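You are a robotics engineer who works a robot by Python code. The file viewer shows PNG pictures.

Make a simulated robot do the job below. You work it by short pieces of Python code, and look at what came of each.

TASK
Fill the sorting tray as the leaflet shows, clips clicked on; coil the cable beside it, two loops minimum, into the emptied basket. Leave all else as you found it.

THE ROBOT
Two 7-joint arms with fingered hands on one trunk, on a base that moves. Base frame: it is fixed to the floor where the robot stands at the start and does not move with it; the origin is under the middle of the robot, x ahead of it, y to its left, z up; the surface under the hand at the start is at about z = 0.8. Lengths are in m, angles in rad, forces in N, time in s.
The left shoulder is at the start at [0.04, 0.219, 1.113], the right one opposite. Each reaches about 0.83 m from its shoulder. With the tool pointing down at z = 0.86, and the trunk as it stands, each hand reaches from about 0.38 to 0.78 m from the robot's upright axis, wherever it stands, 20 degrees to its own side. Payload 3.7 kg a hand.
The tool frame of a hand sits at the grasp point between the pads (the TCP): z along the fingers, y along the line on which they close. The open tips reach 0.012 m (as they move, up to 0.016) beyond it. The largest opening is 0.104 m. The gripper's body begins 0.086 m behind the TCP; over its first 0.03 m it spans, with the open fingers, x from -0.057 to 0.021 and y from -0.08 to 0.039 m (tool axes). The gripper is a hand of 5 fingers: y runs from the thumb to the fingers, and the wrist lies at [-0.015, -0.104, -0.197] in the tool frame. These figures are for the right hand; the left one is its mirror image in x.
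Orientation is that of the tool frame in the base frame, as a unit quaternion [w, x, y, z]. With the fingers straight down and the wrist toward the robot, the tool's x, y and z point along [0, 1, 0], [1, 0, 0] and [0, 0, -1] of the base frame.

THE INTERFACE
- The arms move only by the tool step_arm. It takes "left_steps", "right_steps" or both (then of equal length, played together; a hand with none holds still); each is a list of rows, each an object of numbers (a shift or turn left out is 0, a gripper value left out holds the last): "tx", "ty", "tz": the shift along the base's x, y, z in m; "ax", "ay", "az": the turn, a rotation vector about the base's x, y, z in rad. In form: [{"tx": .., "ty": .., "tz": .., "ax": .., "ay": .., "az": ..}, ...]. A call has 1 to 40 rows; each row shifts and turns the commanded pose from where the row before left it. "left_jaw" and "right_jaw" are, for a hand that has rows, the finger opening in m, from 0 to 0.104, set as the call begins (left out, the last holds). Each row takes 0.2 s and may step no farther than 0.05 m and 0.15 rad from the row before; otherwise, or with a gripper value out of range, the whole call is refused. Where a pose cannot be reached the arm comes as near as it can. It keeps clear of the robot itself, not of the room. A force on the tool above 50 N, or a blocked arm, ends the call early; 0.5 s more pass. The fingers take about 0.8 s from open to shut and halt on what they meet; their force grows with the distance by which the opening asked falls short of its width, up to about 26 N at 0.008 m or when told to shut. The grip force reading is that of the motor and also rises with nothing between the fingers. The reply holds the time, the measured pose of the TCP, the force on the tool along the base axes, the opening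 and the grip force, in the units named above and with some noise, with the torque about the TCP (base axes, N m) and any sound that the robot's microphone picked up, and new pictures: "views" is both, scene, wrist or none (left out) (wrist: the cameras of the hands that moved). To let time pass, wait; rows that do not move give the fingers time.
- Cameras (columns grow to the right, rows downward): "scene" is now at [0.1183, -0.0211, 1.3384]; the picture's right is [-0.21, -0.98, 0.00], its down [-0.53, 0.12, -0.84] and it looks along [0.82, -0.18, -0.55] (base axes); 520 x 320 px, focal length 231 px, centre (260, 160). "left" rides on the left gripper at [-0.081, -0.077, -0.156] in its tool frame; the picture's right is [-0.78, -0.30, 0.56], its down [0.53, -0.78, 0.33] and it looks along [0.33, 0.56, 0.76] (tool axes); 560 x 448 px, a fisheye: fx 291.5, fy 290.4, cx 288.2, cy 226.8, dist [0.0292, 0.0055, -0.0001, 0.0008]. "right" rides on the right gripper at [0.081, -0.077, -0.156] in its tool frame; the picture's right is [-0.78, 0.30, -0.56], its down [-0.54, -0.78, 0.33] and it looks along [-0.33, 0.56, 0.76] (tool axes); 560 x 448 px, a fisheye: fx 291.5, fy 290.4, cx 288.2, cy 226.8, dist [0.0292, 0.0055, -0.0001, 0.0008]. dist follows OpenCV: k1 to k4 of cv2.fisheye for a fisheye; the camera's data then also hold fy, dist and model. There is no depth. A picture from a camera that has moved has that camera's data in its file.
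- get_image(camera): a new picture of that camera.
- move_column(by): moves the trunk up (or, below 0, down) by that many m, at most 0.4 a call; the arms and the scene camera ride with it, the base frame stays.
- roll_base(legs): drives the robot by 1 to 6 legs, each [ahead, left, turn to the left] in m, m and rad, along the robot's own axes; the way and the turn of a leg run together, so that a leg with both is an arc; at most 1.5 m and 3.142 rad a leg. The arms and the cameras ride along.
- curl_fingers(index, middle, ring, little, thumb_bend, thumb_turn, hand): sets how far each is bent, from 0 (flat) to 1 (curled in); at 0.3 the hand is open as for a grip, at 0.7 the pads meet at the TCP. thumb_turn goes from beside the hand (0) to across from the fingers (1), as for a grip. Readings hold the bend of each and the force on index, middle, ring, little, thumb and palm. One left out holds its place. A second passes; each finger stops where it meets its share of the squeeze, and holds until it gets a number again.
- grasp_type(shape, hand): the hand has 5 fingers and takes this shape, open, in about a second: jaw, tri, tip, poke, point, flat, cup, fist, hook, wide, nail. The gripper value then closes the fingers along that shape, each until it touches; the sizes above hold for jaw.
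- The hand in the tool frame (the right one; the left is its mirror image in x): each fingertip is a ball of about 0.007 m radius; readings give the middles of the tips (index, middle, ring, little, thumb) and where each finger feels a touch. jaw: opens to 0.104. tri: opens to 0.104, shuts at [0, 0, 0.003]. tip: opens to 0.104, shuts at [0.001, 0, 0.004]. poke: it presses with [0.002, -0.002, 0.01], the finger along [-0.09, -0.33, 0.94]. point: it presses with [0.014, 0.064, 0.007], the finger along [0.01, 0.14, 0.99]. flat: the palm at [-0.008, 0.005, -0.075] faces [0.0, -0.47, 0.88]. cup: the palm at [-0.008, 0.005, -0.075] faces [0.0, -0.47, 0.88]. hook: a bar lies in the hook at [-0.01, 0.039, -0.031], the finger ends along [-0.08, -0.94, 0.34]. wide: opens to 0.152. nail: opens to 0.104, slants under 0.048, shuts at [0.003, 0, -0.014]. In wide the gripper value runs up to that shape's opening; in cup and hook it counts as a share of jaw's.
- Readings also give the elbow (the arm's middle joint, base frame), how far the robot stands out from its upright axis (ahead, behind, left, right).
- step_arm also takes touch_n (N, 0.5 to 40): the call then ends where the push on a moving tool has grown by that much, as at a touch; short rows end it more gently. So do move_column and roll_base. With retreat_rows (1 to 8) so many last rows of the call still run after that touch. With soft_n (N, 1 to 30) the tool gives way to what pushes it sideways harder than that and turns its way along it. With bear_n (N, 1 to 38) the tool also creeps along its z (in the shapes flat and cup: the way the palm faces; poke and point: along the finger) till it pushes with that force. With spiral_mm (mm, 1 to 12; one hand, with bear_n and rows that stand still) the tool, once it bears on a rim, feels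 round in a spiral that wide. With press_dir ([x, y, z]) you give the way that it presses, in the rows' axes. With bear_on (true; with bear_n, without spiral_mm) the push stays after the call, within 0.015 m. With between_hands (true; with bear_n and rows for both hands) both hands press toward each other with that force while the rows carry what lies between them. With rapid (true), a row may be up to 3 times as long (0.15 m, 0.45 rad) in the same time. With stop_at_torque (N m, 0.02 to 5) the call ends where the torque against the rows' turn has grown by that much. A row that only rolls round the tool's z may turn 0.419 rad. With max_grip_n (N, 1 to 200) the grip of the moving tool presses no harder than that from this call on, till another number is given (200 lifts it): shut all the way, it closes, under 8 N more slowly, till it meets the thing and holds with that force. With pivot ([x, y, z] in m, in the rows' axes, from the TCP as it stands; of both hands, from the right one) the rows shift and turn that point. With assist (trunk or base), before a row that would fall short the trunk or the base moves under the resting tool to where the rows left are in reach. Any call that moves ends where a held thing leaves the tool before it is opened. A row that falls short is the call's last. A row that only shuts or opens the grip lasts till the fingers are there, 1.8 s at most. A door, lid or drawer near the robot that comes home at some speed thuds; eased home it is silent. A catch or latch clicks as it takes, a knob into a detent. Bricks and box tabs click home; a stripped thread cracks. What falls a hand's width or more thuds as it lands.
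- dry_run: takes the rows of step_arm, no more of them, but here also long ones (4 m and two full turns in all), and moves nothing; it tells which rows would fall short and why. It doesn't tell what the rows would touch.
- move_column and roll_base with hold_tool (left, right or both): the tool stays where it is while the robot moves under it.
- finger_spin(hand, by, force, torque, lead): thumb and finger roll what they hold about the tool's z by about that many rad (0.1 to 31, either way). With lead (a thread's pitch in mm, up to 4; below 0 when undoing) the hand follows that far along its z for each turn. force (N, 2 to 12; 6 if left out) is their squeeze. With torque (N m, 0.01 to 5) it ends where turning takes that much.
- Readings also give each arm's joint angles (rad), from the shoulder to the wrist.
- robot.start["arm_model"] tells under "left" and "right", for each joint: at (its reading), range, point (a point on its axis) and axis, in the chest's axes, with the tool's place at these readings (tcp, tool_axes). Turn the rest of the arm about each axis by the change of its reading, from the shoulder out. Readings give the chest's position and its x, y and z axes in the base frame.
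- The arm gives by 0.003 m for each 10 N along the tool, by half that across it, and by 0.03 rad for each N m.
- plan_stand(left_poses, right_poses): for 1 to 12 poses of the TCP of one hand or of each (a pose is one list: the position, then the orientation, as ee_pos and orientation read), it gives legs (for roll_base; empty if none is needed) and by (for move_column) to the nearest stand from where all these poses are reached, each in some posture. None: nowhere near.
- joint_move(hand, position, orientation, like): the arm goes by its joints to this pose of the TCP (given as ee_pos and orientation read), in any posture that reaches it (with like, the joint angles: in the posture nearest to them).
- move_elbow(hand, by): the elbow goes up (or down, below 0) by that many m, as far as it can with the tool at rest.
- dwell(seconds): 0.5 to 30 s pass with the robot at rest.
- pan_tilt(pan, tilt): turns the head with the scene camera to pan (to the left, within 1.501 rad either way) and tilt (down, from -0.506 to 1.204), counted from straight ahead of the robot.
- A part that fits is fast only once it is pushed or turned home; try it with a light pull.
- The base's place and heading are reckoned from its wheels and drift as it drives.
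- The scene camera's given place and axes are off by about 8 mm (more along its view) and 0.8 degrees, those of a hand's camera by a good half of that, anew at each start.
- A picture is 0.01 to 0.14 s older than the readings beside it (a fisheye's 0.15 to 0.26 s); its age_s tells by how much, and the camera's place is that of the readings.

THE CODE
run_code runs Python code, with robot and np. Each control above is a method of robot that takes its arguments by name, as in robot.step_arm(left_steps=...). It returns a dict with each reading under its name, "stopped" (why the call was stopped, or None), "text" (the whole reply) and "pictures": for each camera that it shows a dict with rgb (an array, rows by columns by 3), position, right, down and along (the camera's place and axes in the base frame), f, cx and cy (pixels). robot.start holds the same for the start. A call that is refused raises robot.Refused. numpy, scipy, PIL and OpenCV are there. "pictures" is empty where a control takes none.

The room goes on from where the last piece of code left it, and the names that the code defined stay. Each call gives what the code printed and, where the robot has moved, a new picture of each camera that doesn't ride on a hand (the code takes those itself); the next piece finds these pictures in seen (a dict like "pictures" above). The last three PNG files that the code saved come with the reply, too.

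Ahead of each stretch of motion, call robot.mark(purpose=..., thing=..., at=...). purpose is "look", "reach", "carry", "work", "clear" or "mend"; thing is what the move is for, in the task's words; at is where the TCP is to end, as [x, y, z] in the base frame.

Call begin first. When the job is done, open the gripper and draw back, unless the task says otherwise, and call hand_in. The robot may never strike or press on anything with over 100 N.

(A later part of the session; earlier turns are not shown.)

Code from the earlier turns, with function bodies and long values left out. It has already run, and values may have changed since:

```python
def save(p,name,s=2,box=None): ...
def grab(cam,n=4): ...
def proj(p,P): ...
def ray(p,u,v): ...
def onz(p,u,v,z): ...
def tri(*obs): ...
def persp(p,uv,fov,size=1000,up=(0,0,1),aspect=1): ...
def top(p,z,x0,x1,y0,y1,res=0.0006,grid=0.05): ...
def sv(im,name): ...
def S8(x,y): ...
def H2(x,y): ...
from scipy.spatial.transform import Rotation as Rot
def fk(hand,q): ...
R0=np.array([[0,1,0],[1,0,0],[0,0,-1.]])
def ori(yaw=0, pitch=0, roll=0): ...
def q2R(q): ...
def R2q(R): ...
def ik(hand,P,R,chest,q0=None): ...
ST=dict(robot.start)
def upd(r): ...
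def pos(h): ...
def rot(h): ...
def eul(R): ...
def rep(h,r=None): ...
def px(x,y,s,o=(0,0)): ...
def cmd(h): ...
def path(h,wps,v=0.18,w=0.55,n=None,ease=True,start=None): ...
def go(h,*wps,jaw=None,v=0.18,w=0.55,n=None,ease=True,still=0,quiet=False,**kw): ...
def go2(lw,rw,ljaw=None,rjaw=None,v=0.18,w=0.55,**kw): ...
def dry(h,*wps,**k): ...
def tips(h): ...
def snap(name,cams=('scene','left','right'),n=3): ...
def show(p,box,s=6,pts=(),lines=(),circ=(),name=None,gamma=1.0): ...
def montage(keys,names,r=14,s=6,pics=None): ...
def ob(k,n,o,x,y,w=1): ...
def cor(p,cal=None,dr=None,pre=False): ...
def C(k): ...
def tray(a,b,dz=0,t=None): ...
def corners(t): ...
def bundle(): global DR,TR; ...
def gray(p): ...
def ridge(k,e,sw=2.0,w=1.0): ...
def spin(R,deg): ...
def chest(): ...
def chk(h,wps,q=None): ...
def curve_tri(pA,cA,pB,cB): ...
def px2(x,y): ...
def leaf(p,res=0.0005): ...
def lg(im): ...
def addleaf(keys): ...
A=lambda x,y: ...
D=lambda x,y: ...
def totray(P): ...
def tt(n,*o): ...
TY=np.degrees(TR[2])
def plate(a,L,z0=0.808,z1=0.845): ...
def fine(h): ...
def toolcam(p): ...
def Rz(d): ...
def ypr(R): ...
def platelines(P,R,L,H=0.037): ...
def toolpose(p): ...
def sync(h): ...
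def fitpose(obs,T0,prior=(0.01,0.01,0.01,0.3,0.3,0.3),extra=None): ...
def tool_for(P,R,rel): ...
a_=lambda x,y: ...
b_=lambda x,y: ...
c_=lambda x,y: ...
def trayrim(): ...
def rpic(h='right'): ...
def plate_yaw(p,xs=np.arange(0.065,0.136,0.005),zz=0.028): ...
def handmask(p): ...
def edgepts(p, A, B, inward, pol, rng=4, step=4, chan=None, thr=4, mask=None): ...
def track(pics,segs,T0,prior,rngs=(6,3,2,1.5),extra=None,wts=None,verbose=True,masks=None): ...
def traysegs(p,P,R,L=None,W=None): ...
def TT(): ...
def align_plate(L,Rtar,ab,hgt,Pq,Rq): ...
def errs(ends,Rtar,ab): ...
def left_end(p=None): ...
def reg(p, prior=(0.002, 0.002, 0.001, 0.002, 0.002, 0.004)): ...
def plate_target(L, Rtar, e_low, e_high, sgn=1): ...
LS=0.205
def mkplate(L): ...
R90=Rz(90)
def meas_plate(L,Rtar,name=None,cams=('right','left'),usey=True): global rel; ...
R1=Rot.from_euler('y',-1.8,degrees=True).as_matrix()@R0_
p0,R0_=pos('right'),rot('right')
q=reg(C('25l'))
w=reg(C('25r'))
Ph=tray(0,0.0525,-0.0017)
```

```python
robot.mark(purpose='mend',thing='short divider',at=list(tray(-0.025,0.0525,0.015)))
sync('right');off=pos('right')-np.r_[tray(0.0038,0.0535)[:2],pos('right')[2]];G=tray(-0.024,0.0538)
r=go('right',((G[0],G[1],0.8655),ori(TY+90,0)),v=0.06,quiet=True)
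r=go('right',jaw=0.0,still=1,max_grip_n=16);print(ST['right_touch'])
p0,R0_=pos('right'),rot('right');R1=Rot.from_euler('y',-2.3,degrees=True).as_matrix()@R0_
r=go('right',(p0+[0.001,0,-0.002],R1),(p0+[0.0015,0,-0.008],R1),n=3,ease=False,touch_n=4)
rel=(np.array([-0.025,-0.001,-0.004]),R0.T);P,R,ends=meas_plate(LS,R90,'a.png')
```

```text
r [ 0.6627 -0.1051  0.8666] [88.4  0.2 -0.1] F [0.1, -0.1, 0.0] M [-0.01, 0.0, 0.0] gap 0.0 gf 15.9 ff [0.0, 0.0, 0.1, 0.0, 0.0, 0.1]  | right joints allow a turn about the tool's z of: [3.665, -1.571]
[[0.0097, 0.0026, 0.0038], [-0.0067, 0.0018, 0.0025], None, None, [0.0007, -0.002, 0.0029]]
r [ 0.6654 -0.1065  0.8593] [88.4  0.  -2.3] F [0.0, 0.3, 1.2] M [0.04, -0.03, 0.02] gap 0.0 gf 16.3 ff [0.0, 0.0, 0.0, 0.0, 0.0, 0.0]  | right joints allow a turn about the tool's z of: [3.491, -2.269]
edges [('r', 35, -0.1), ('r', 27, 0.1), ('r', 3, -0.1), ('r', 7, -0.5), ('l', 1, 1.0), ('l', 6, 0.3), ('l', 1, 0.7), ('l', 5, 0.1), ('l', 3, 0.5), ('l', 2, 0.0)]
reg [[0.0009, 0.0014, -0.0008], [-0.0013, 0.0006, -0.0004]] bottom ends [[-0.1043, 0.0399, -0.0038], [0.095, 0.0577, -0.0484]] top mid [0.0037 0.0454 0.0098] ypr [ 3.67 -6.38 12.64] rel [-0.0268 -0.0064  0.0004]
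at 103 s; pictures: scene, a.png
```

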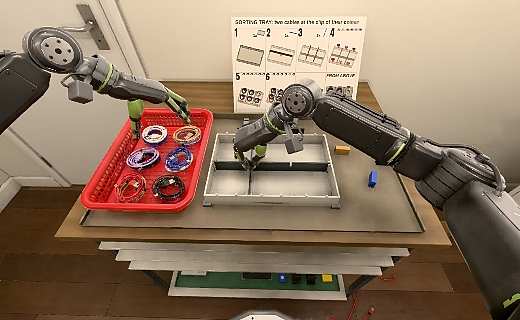

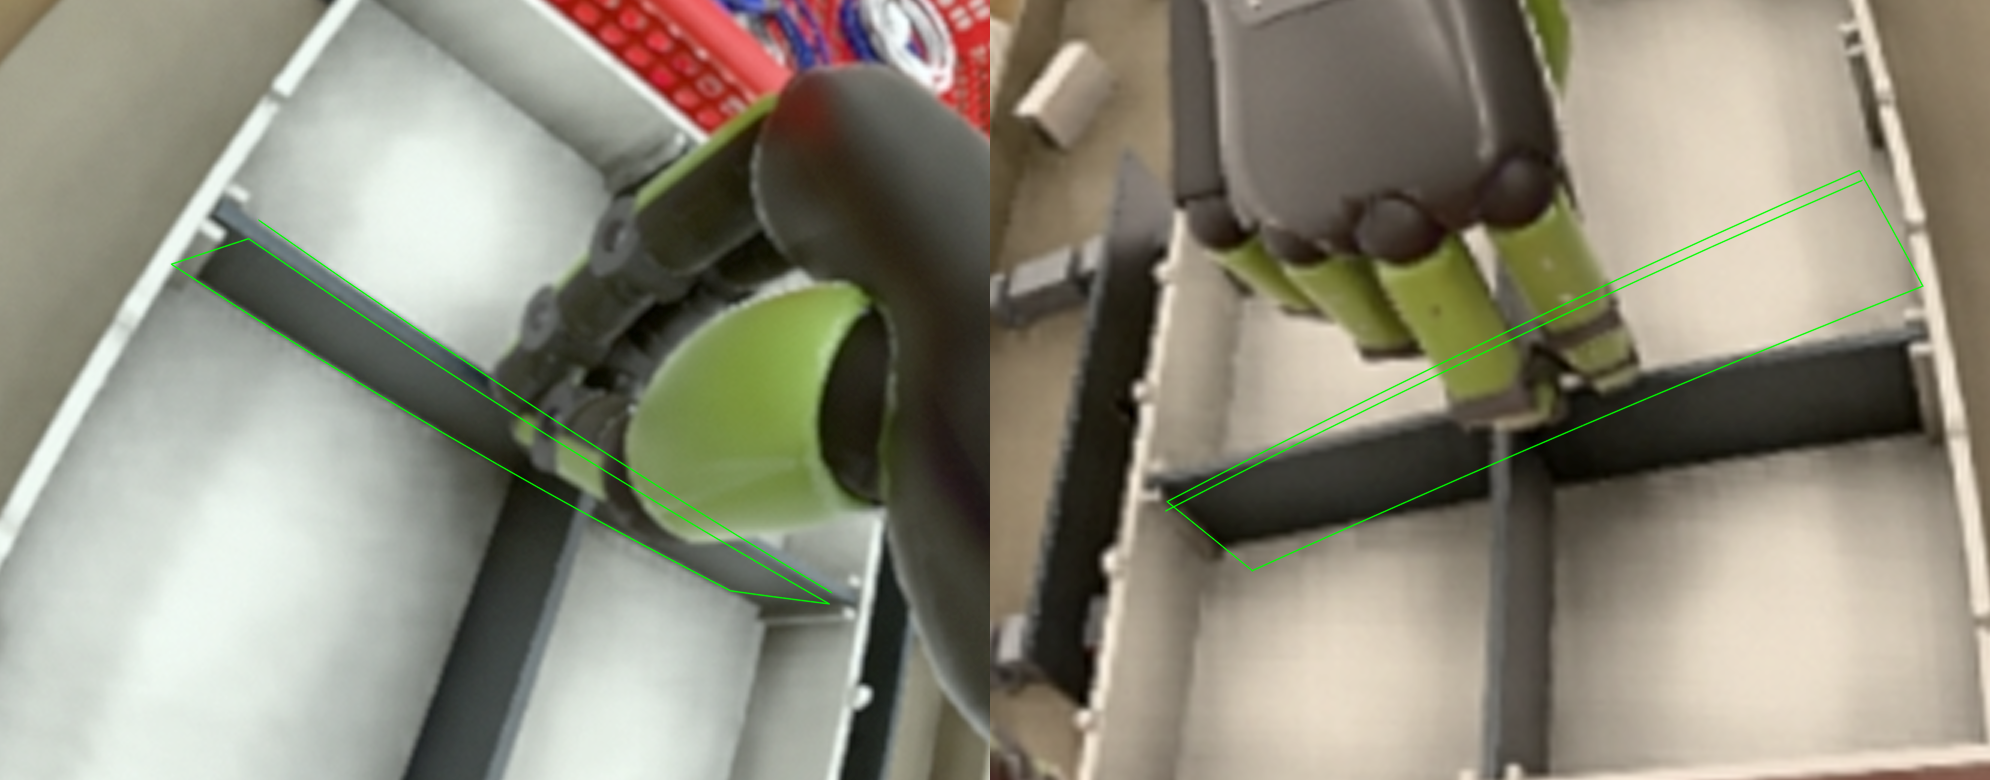

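```python
q=reg(cor(rpic('left')));w=reg(cor(rpic('right')))
Pq,Rq=track([w,q],mkplate(LS),(Ph,Rz(TY+90)),(0.003,0.003,0.004,0.05,0.05,0.05),rngs=(4,2,1.5));print(totray(Pq),ypr(Rq))
G=tray(0.1385,0.0);robot.mark(purpose='reach',thing='second short divider',at=[G[0],G[1],0.842])
p0=pos('right')
W=[(p0+[0.005,0,0.025],ori(TY+85,0)),((0.76,-0.14,0.895),ori(TY+30,-6)),((G[0],G[1],0.868),ori(TY,-13))]
r=go('right',*W,jaw=0.012,w=0.65)
s,l,rr=snap('26',n=2);tp=tips('right');circ=[(tp[i],0.006) for i in (0,1,4)];w=reg(C('26r'));print(w['regoff'],totray(pos('right')))
LN=[plate(0.138,0.205,z1=0.845)]
show(C('26r'),(40,100,420,448),3.2,circ=circ,lines=LN,name='a.png',gamma=0.7)
show(reg(C('26l')),(230,0,500,260),4.5,circ=circ,lines=LN+platelines(Ph,Rz(TY+90),LS),name='b.png',gamma=0.8)
```

```text
edges [('r', 34, -0.5), ('r', 33, -0.2), ('r', 5, -0.3), ('r', 10, 0.1), ('r', 13, -0.0), ('l', 19, -0.6), ('l', 11, -0.1), ('l', 18, -0.5), ('l', 2, -1.3), ('l', 9, 0.1), ('l', 7, 0.6)]
[-0.0009  0.0519 -0.0021] [87.19 -0.57  0.71]
r [ 0.8223 -0.162   0.8682] [ -1.6 -12.9  -0.3] F [-0.5, -0.5, 0.1] M [0.02, -0.03, 0.02] gap 0.0118 gf 0.1 ff [0.1, 0.1, 0.1, 0.0, 0.1, 0.0]  | right joints allow a turn about the tool's z of: [0.698, -0.873]
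[0.     0.0004 0.0001] [0.1376 0.0019 0.018 ]
at 106 s; pictures: scene, a.png, b.png
```

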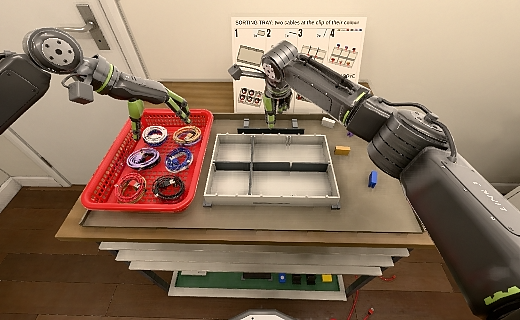

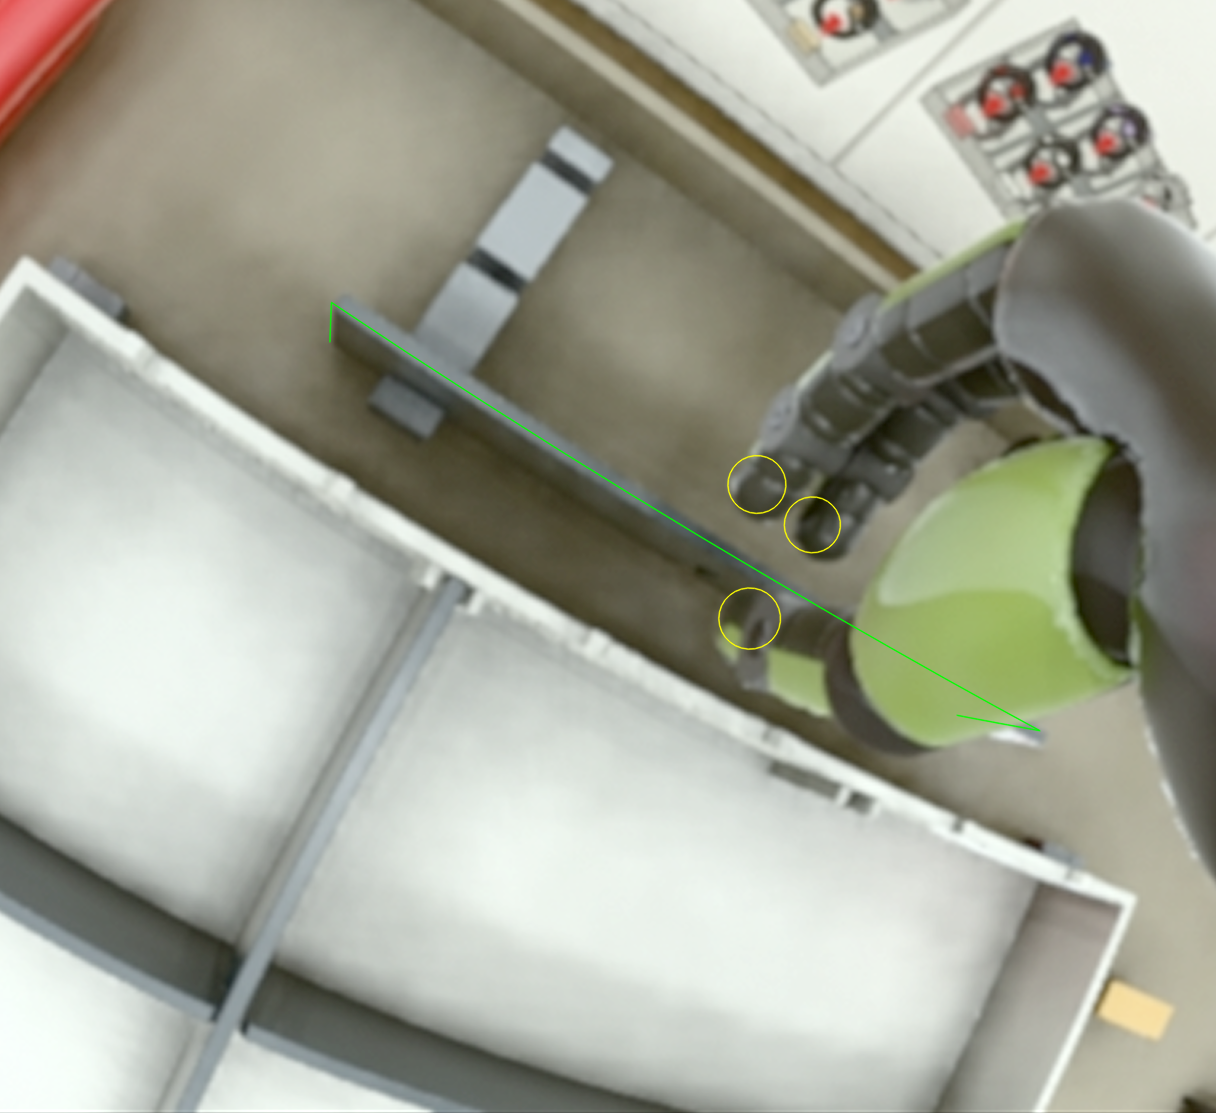

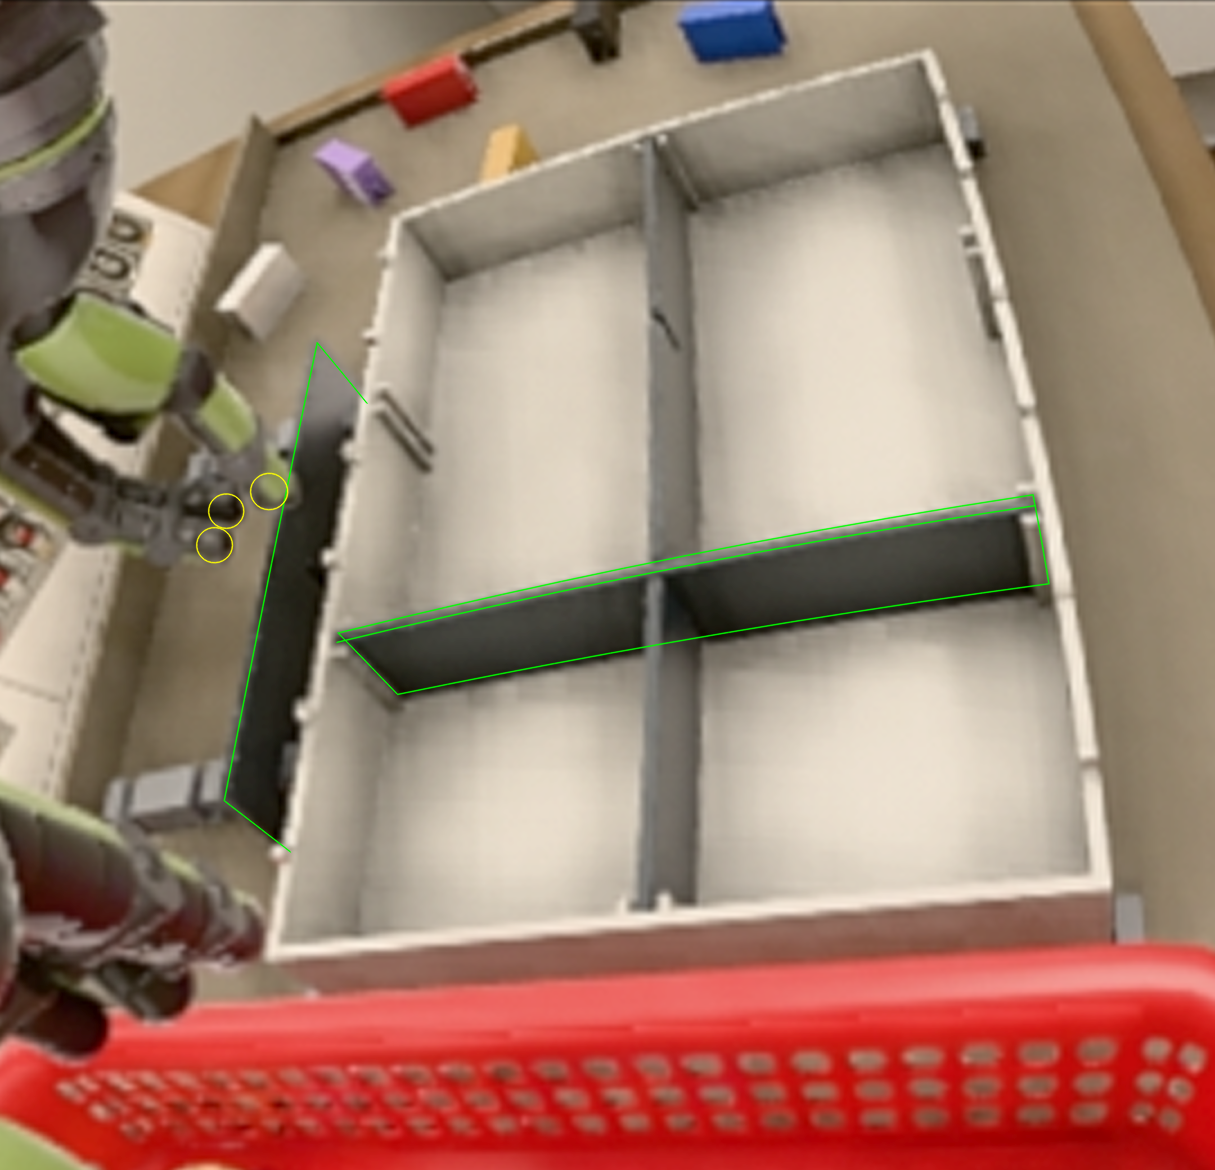

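```python
sync('right');G=tray(0.139,0.0005)
r=go('right',((G[0],G[1],0.8555),ori(TY,-13)),n=2,quiet=True);sync('right');print(totray(pos('right')))
G=tray(0.1393,0.0)
r=go('right',((G[0],G[1],0.840),ori(TY,-13)),v=0.03,ease=False,touch_n=3);print(totray(pos('right')))
r=go('right',jaw=0.0,still=1,max_grip_n=14);print(ST.get('right_touch'))
if ST['right_finger forces'][4]>4 and pos('right')[2]<0.8435:
    G=tray(0,-0.0525);robot.mark(purpose='carry',thing='second short divider',at=[G[0],G[1],0.887])
    p0=pos('right');dx=np.clip(ST['right_force'][0]*0.0004,-0.002,0.002)
    W=[(p0+[dx,0,0.012],ori(TY,-13)),(p0+[dx,0,0.04],ori(TY,-10)),((0.79,-0.18,0.905),ori(TY+22,-3)),((0.71,-0.208,0.903),ori(TY+72,0)),((G[0],G[1],0.888),ori(TY+90,0))]
    r=go('right',*W,v=0.12,w=0.6,still=1)
    rel=(np.array([0,-0.001,-0.007]),R0.T);P,R,ends=meas_plate(LS,R90,'a.png')
```

```text
[0.1429 0.0008 0.0036]
r [ 0.8209 -0.1651  0.8411] [ -1.4 -13.    0.2] F [-0.2, -0.3, -0.1] M [-0.02, -0.01, 0.03] gap 0.0118 gf 0.1 ff [0.0, 0.0, 0.0, 0.0, 0.0, 0.0]  | right joints allow a turn about the tool's z of: [0.524, -0.873]
[ 0.1363 -0.0013 -0.0091]
r [ 0.8211 -0.165   0.8413] [ -1.4 -13.    0.2] F [1.1, -0.3, 0.4] M [0.03, -0.02, 0.05] gap 0.0004 gf 13.8 ff [4.8, 8.2, 0.0, 0.0, 12.0, 0.1]  | right joints allow a turn about the tool's z of: [0.524, -0.873]
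[[0.0075, 0.0027, 0.0039], [-0.008, 0.0025, 0.005], None, None, [0.0005, -0.0014, 0.0023]]
r [ 0.6829 -0.2138  0.887 ] [88.5  0.1  0.5] F [-0.1, -0.1, -1.4] M [-0.02, 0.02, -0.01] gap 0.0004 gf 14.1 ff [5.7, 8.1, 0.1, 0.0, 14.0, 0.1]  | right joints allow a turn about the tool's z of: [3.84, -2.269]
edges [('r', 37, -0.2), ('r', 38, -0.1), ('r', 1, -0.7), ('r', 11, 0.2), ('r', 14, 0.1), ('l', 8, -1.6), ('l', 11, 0.0), ('l', 17, -0.5), ('l', 9, -0.2), ('l', 9, 0.2)]
reg [[0.0041, 0.0026, 0.0008], [-0.0014, 0.0008, -0.0003]] bottom ends [[-0.1059, -0.0505, 0.0034], [0.099, -0.055, 0.0086]] top mid [-0.0044 -0.0542  0.0429] ypr [-1.2  -2.35 -1.47] rel [ 0.0057 -0.0012 -0.0056]
at 113 s; pictures: scene, a.png
```

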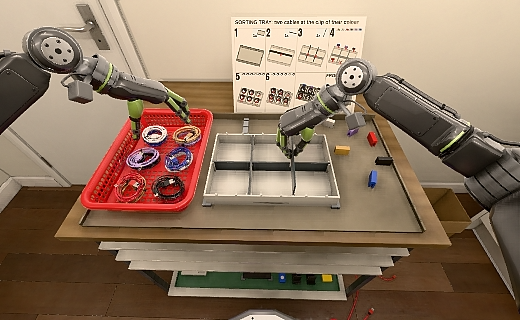

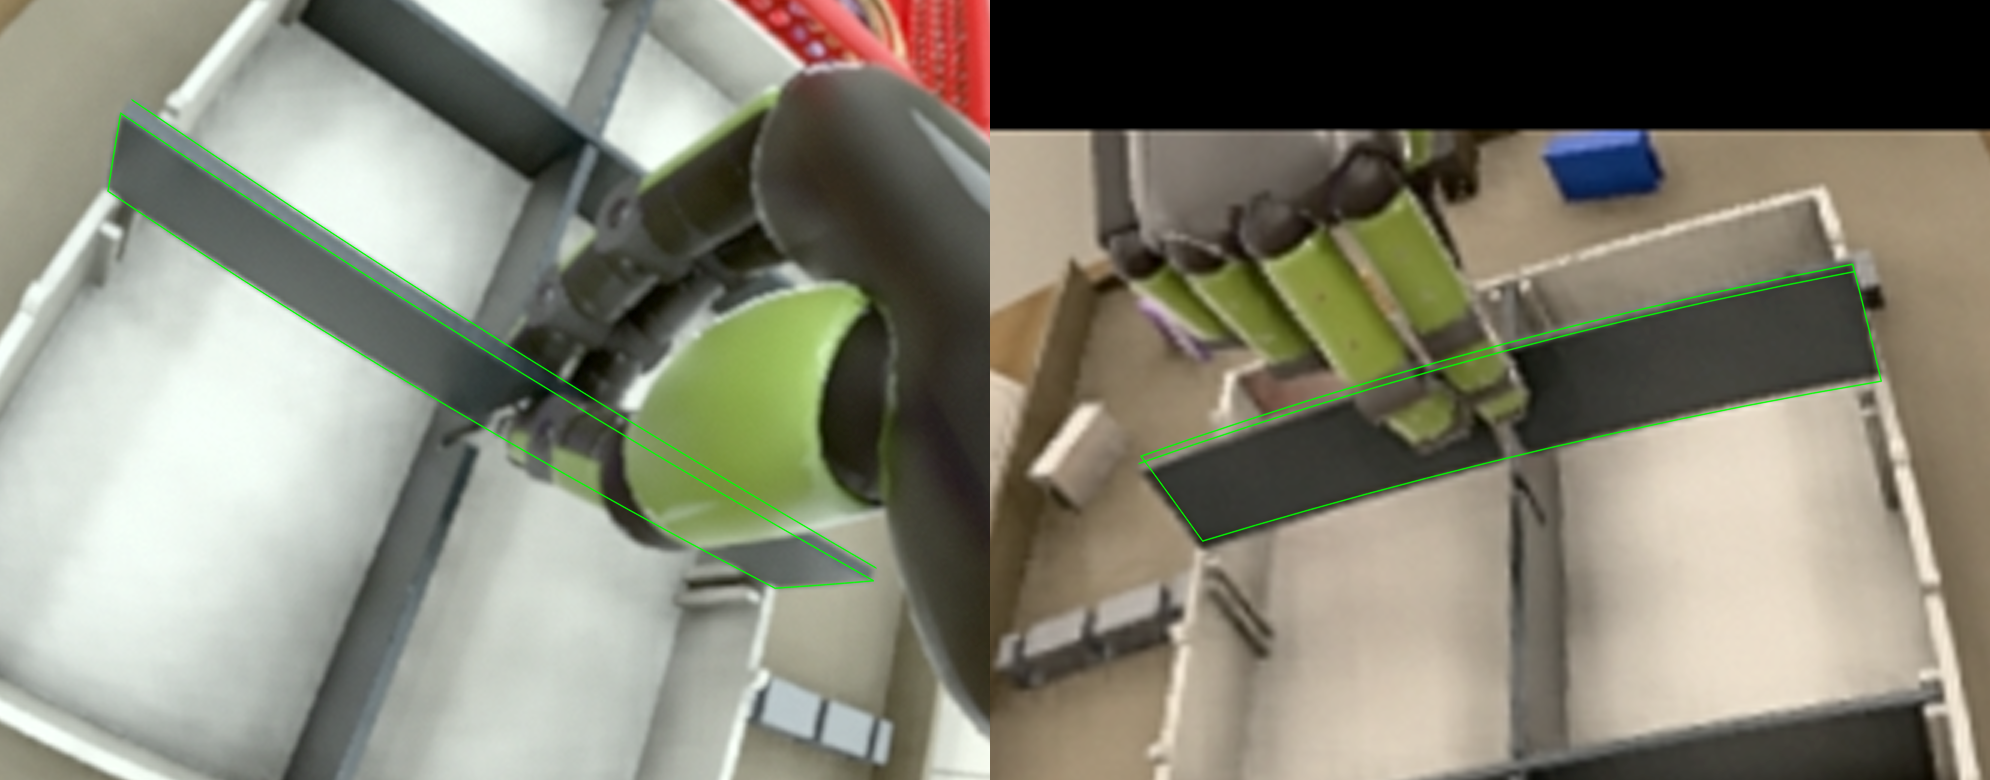

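```python
robot.mark(purpose='work',thing='second short divider into its guides',at=[G[0],G[1],0.864])
r=go('right',plate_target(LS,R90,(-0.1022,-0.0525,0.002),(0.1028,-0.0525,0.002)),n=2,still=1,quiet=True)
P,R,ends=meas_plate(LS,R90,'a.png')
```

```text
edges [('r', 38, -0.2), ('r', 39, -0.1), ('r', 1, -0.7), ('r', 11, 0.1), ('r', 14, 0.0), ('l', 6, -1.7), ('l', 11, -0.4), ('l', 17, -0.3), ('l', 4, -1.7), ('l', 10, -0.1), ('l', 9, 0.4)]
reg [[0.0039, 0.0014, -0.0009], [-0.0011, 0.0008, -0.0006]] bottom ends [[-0.1034, -0.05, 0.0038], [0.1016, -0.053, 0.0025]] top mid [-0.0007 -0.0518  0.0401] ypr [-0.82 -0.44  0.36] rel [ 0.0064 -0.0002 -0.0059]
at 114 s; pictures: scene, a.png
```

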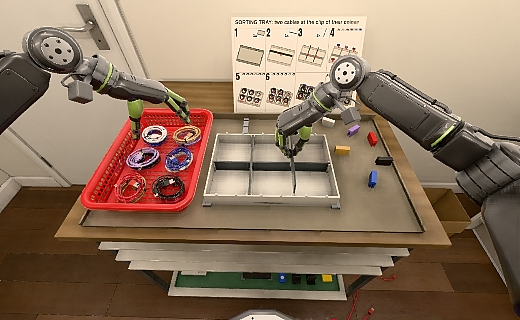

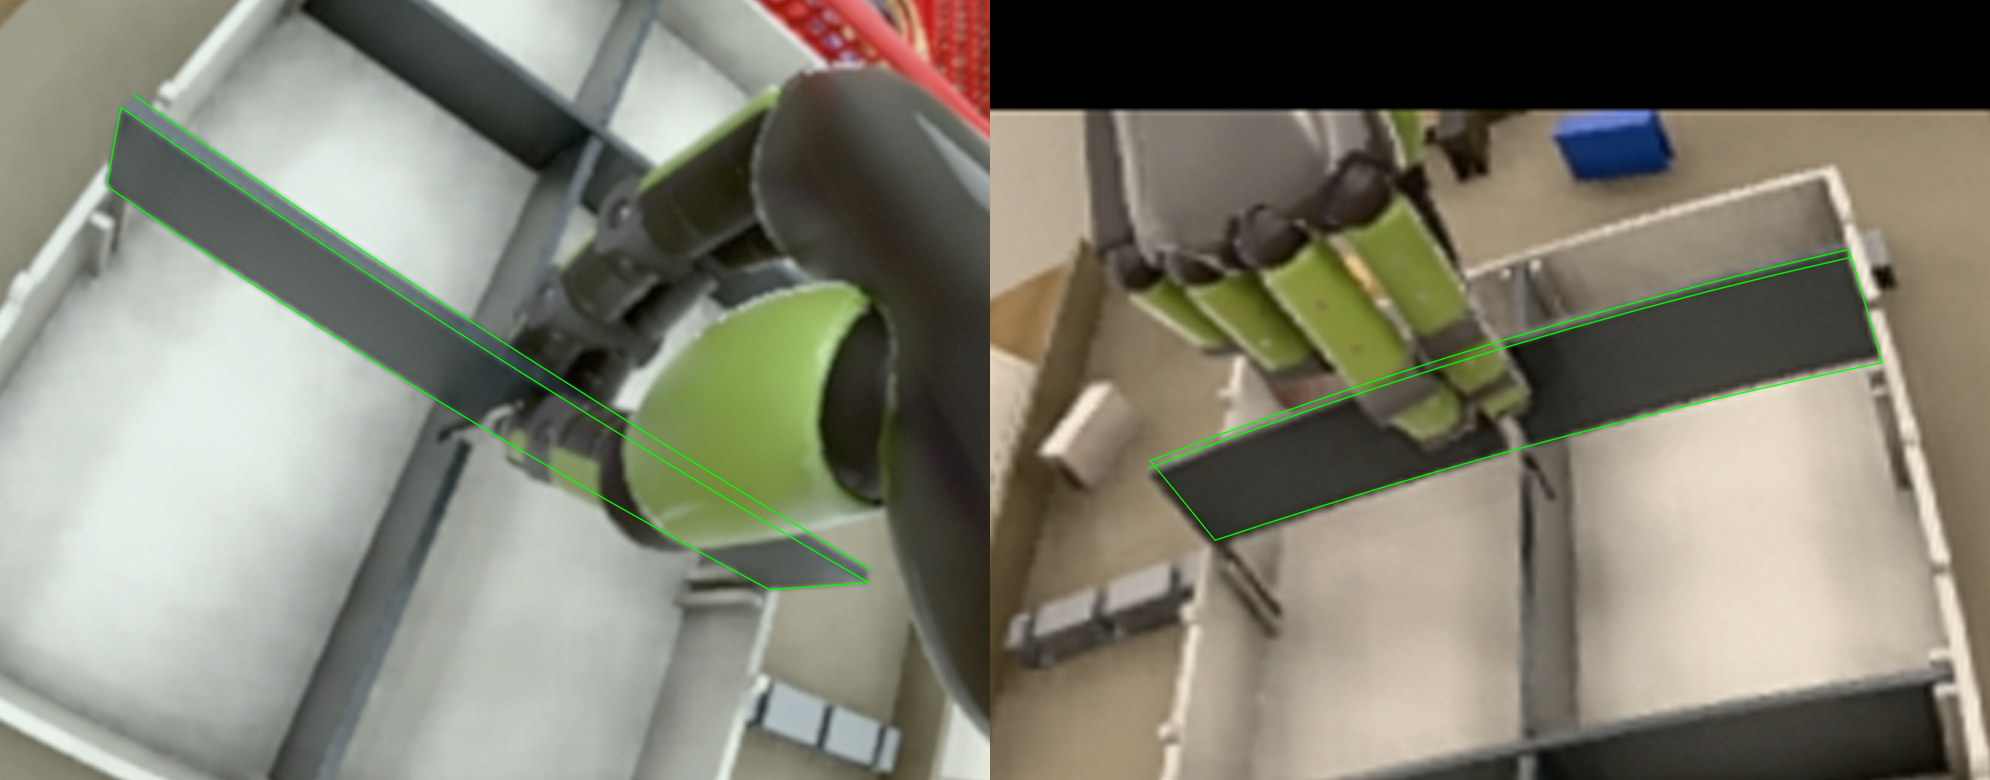

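```python
t1=plate_target(LS,R90,(-0.1021,-0.0525,0.001),(0.1029,-0.0525,0.001));t3=plate_target(LS,R90,(-0.1021,-0.0525,-0.007),(0.1029,-0.0525,-0.007))
r=go('right',t1,n=1,quiet=True);r=go('right',t3,n=2,still=1,touch_n=3)
P,R,ends=meas_plate(LS,R90,'a.png')
```

```text
r [ 0.6889 -0.2099  0.8747] [90.5 -2.4  1.2] F [0.1, -1.2, 0.2] M [-0.04, -0.03, 0.02] gap 0.0004 gf 14.0 ff [5.3, 8.4, 0.1, 0.0, 14.1, 0.1]  | right joints allow a turn about the tool's z of: [3.665, -2.094]
edges [('r', 37, -0.2), ('r', 1, 0.6), ('r', 38, -0.1), ('r', 3, 0.7), ('r', 4, 0.1), ('r', 14, 0.3), ('l', 14, -1.3), ('l', 11, 0.3), ('l', 12, -0.8), ('l', 1, -1.7), ('l', 9, 0.4)]
reg [[0.0018, 0.0023, -0.0015], [-0.0013, 0.0006, -0.0005]] bottom ends [[-0.1019, -0.0505, -0.0121], [0.1027, -0.0551, 0.0005]] top mid [-0.0019 -0.0517  0.0311] ypr [-1.39  1.61 -3.53] rel [ 0.007 -0.001 -0.007]
at 115 s; pictures: scene, a.png
```

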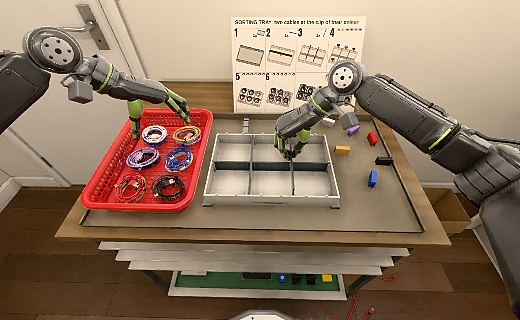

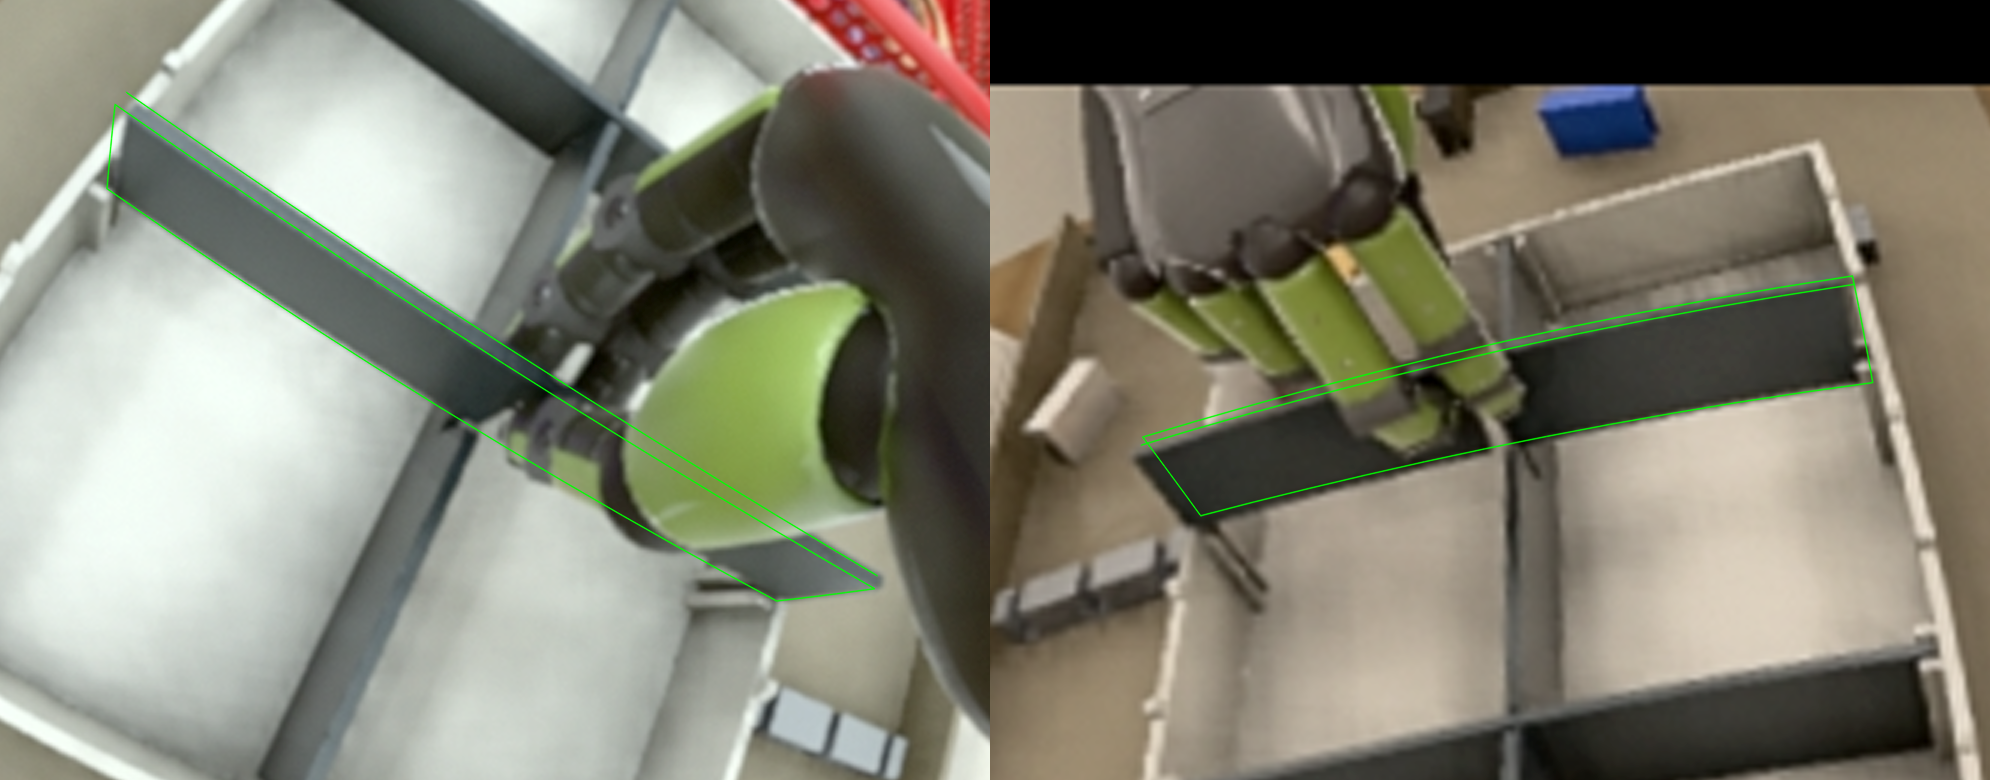

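```python
p0,R0_=pos('right'),rot('right');Ra=Rot.from_euler('x',-1.0,degrees=True).as_matrix()@R0_;print(eul(Ra))
Ra=ori(90.5,-1.2,1.2);R1=Rot.from_euler('y',3.2,degrees=True).as_matrix()@Ra
r=go('right',(p0+[-0.0022,0.0003,0.0005],Ra),(p0+[-0.0018,0.0003,-0.005],R1),n=3,still=1,touch_n=4)
P,R,ends=meas_plate(LS,R90,'a.png')
```

```text
[90.5 -3.4  1.1]
r [ 0.6866 -0.2114  0.8674] [90.9 -1.2  4.7] F [-0.3, -0.3, 0.1] M [-0.02, -0.1, 0.03] gap 0.0004 gf 14.0 ff [5.5, 7.9, 0.0, 0.0, 13.4, 0.1]  | right joints allow a turn about the tool's z of: [4.014, -1.222]
edges [('r', 36, -0.4), ('r', 2, 1.1), ('r', 37, -0.2), ('r', 9, 0.1), ('r', 11, 0.1), ('l', 18, -0.8), ('l', 10, -1.3), ('l', 15, -0.7), ('l', 8, -0.5), ('l', 4, 0.7), ('l', 8, 0.7)]
reg [[0.0011, 0.0017, -0.0036], [-0.0013, 0.0007, -0.0005]] bottom ends [[-0.0998, -0.0512, -0.022], [0.1042, -0.0535, -0.0028]] top mid [-0.0012 -0.0515  0.0244] ypr [-0.75  1.24 -5.37] rel [ 0.0042 -0.0002 -0.0075]
at 116 s; pictures: scene, a.png
```

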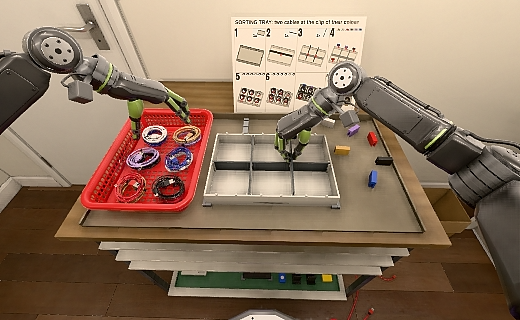

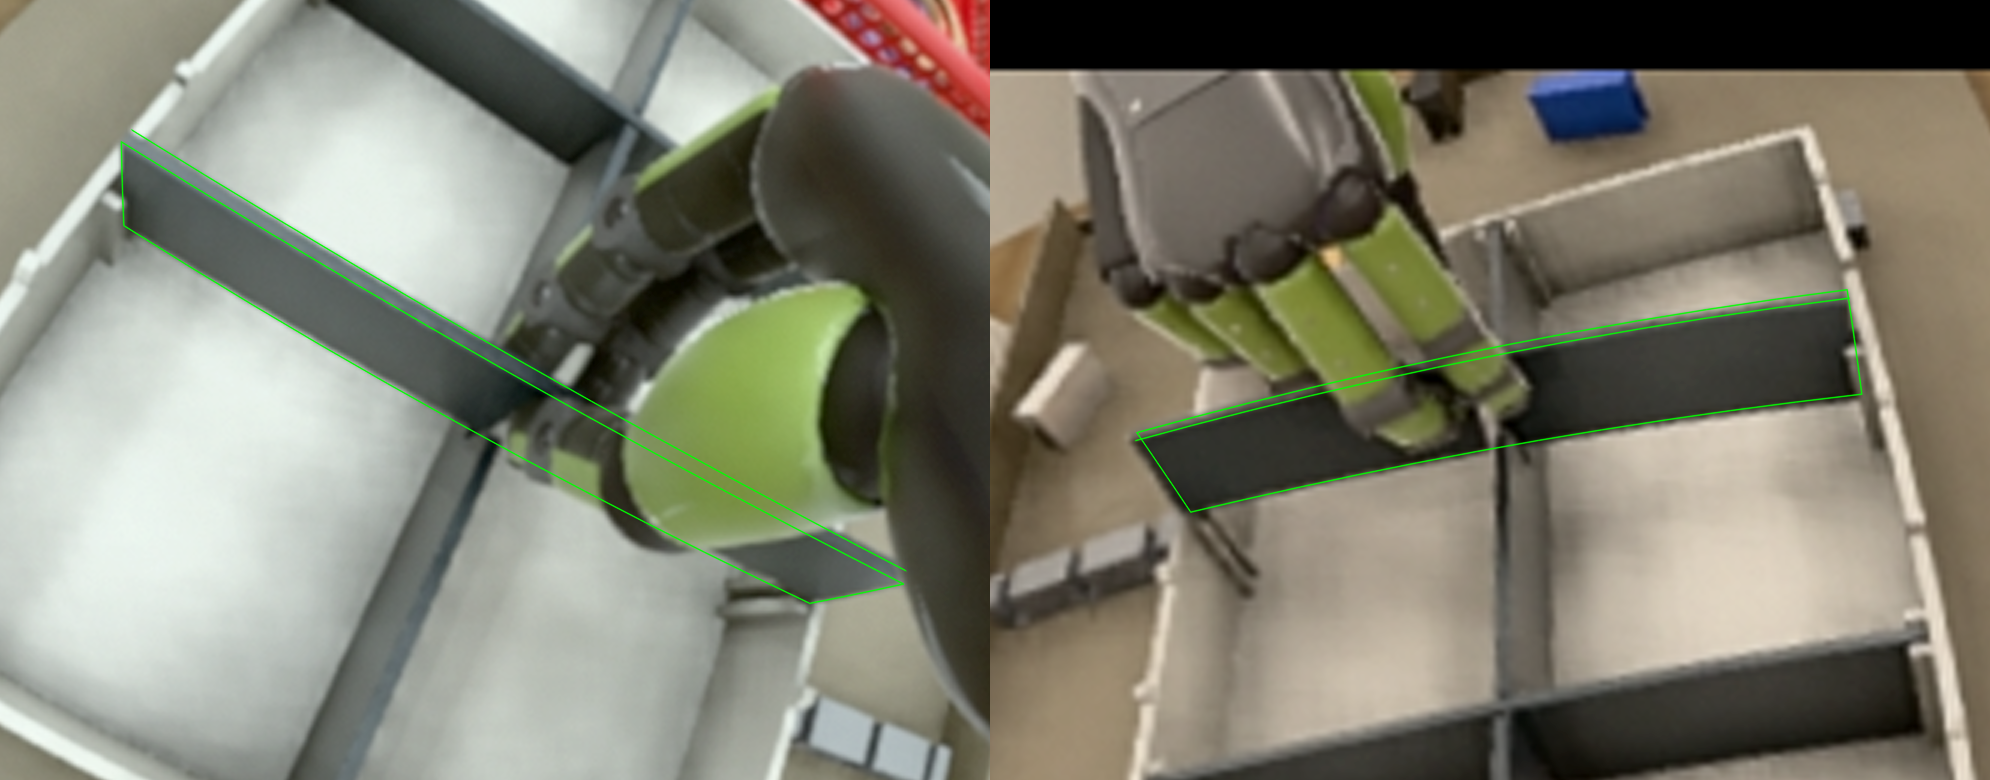

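```python
robot.mark(purpose='mend',thing='second short divider',at=[G[0],G[1],0.872])
t1=plate_target(LS,R90,(-0.1027,-0.052,-0.007),(0.1023,-0.0525,-0.007));print(t1[0]-pos('right'),eul(t1[1]))
p0,R0_=pos('right'),rot('right')
r=go('right',(p0+[-0.0005,0,0.007],Rot.from_euler('y',2,degrees=True).as_matrix()@R0_),n=2,still=1)
P,R,ends=meas_plate(LS,R90,'a.png')
```

```text
[ 0.00028834 -0.00053998  0.0052572 ] [91.5  0.2  9.9]
r [ 0.6861 -0.2108  0.8762] [91.  -1.2  6.9] F [0.5, -0.7, 0.2] M [-0.08, 0.0, 0.02] gap 0.0004 gf 14.0 ff [6.3, 7.0, 0.0, 0.0, 13.5, 0.1]  | right joints allow a turn about the tool's z of: [4.014, -1.047]
edges [('r', 36, -0.3), ('r', 3, 0.9), ('r', 37, -0.2), ('r', 1, -0.2), ('r', 9, 0.0), ('r', 12, 0.0), ('l', 11, -1.5), ('l', 11, -0.4), ('l', 17, -0.6), ('l', 5, -1.6), ('l', 7, 0.1), ('l', 8, 0.4)]
reg [[0.0016, 0.0018, 0.0004], [-0.0014, 0.0004, -0.0005]] bottom ends [[-0.1015, -0.0511, -0.0122], [0.1032, -0.0541, -0.0007]] top mid [-0.0012 -0.0522  0.0305] ypr [-0.86  0.56 -3.22] rel [ 0.0047 -0.0009 -0.0045]
at 117 s; pictures: scene, a.png
```

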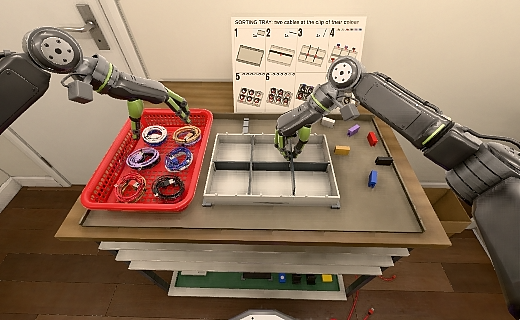

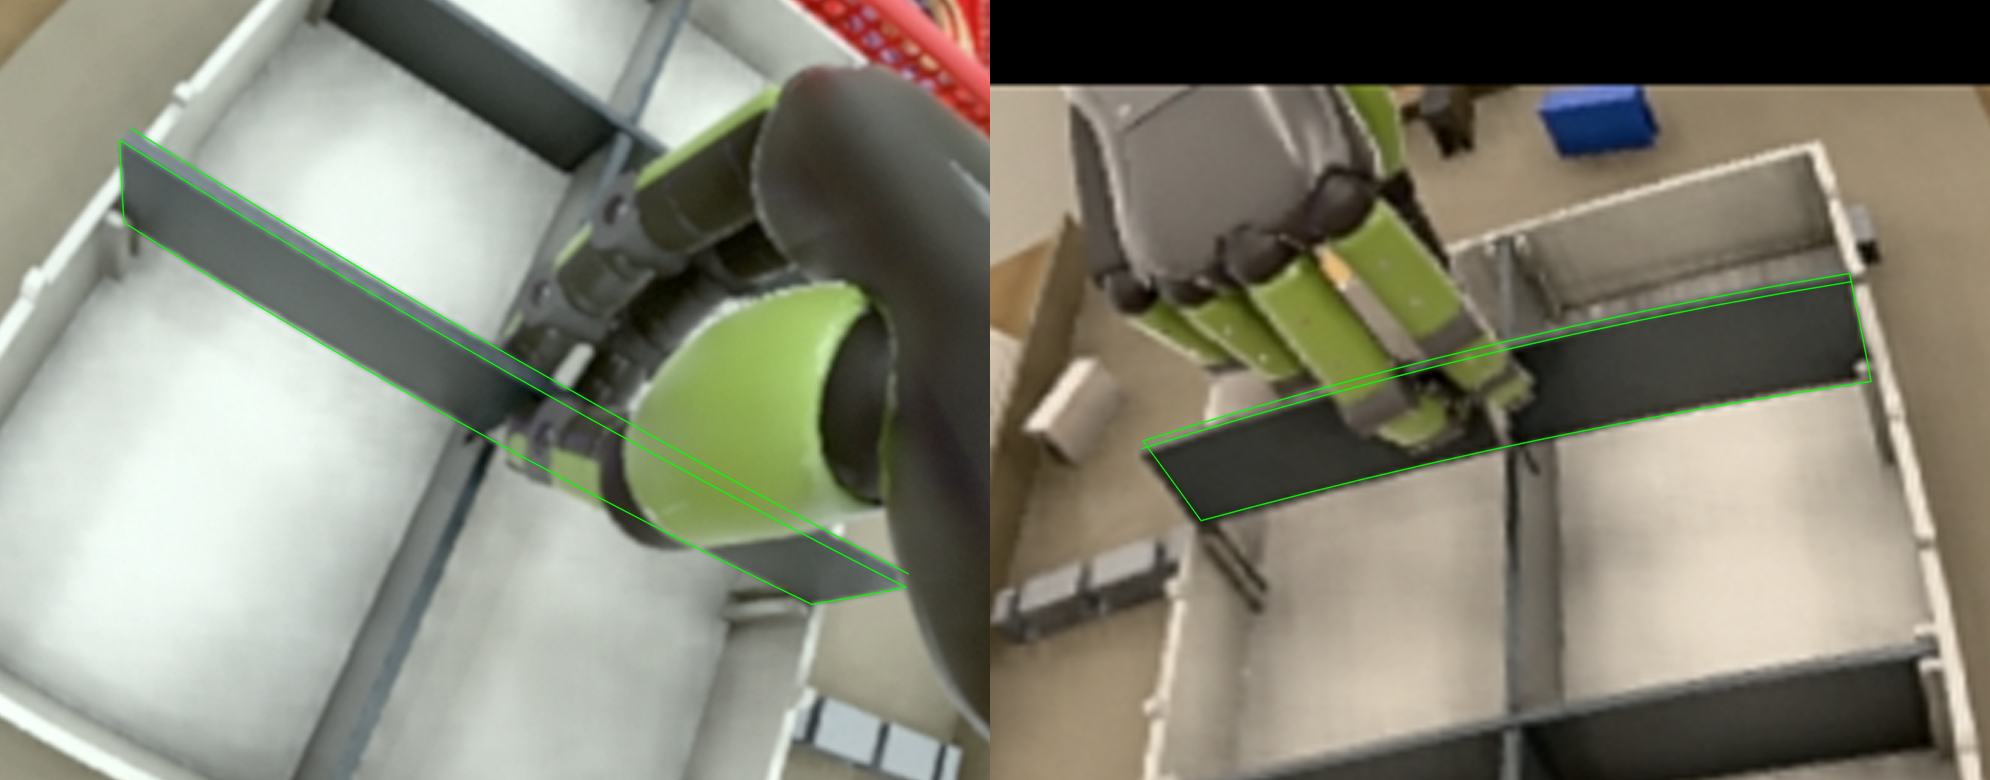

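```python
p0,R0_=pos('right'),rot('right');Ra=Rz(0.6)@R0_
r=go('right',(p0+[-0.002,0.0005,0.0003],Ra),n=1,still=1)
r=go('right',(p0+[-0.0018,0.0005,-0.003],Rot.from_euler('y',3.5,degrees=True).as_matrix()@Ra),n=2,still=1)
P,R,ends=meas_plate(LS,R90,'a.png')
```

```text
r [ 0.6849 -0.2113  0.8759] [91.2 -1.4  6.9] F [2.2, 0.8, 0.2] M [-0.01, -0.02, -0.02] gap 0.0004 gf 14.0 ff [6.7, 6.9, 0.1, 0.0, 13.6, 0.0]  | right joints allow a turn about the tool's z of: [4.014, -1.047]
r [ 0.685  -0.2111  0.8728] [91.1 -1.3 10.1] F [2.8, -0.2, -0.1] M [0.0, -0.04, -0.04] gap 0.0004 gf 14.2 ff [6.4, 7.2, 0.0, 0.0, 13.5, 0.0]  | right joints allow a turn about the tool's z of: [3.84, -0.873]
edges [('r', 34, -0.2), ('r', 3, -0.6), ('r', 37, -0.1), ('r', 2, -0.4), ('r', 12, 0.1), ('r', 10, 0.1), ('l', 6, -1.7), ('l', 10, -0.4), ('l', 17, -0.5), ('l', 5, -1.6), ('l', 10, -0.0), ('l', 8, 0.5)]
reg [[0.002, 0.0005, -0.0012], [-0.0015, 0.0007, -0.0005]] bottom ends [[-0.1033, -0.0507, -0.0064], [0.1017, -0.0528, -0.0068]] top mid [-0.0008 -0.0514  0.0304] ypr [-0.59  0.59  0.12] rel [ 0.0049  0.0006 -0.0057]
at 118 s; pictures: scene, a.png
```

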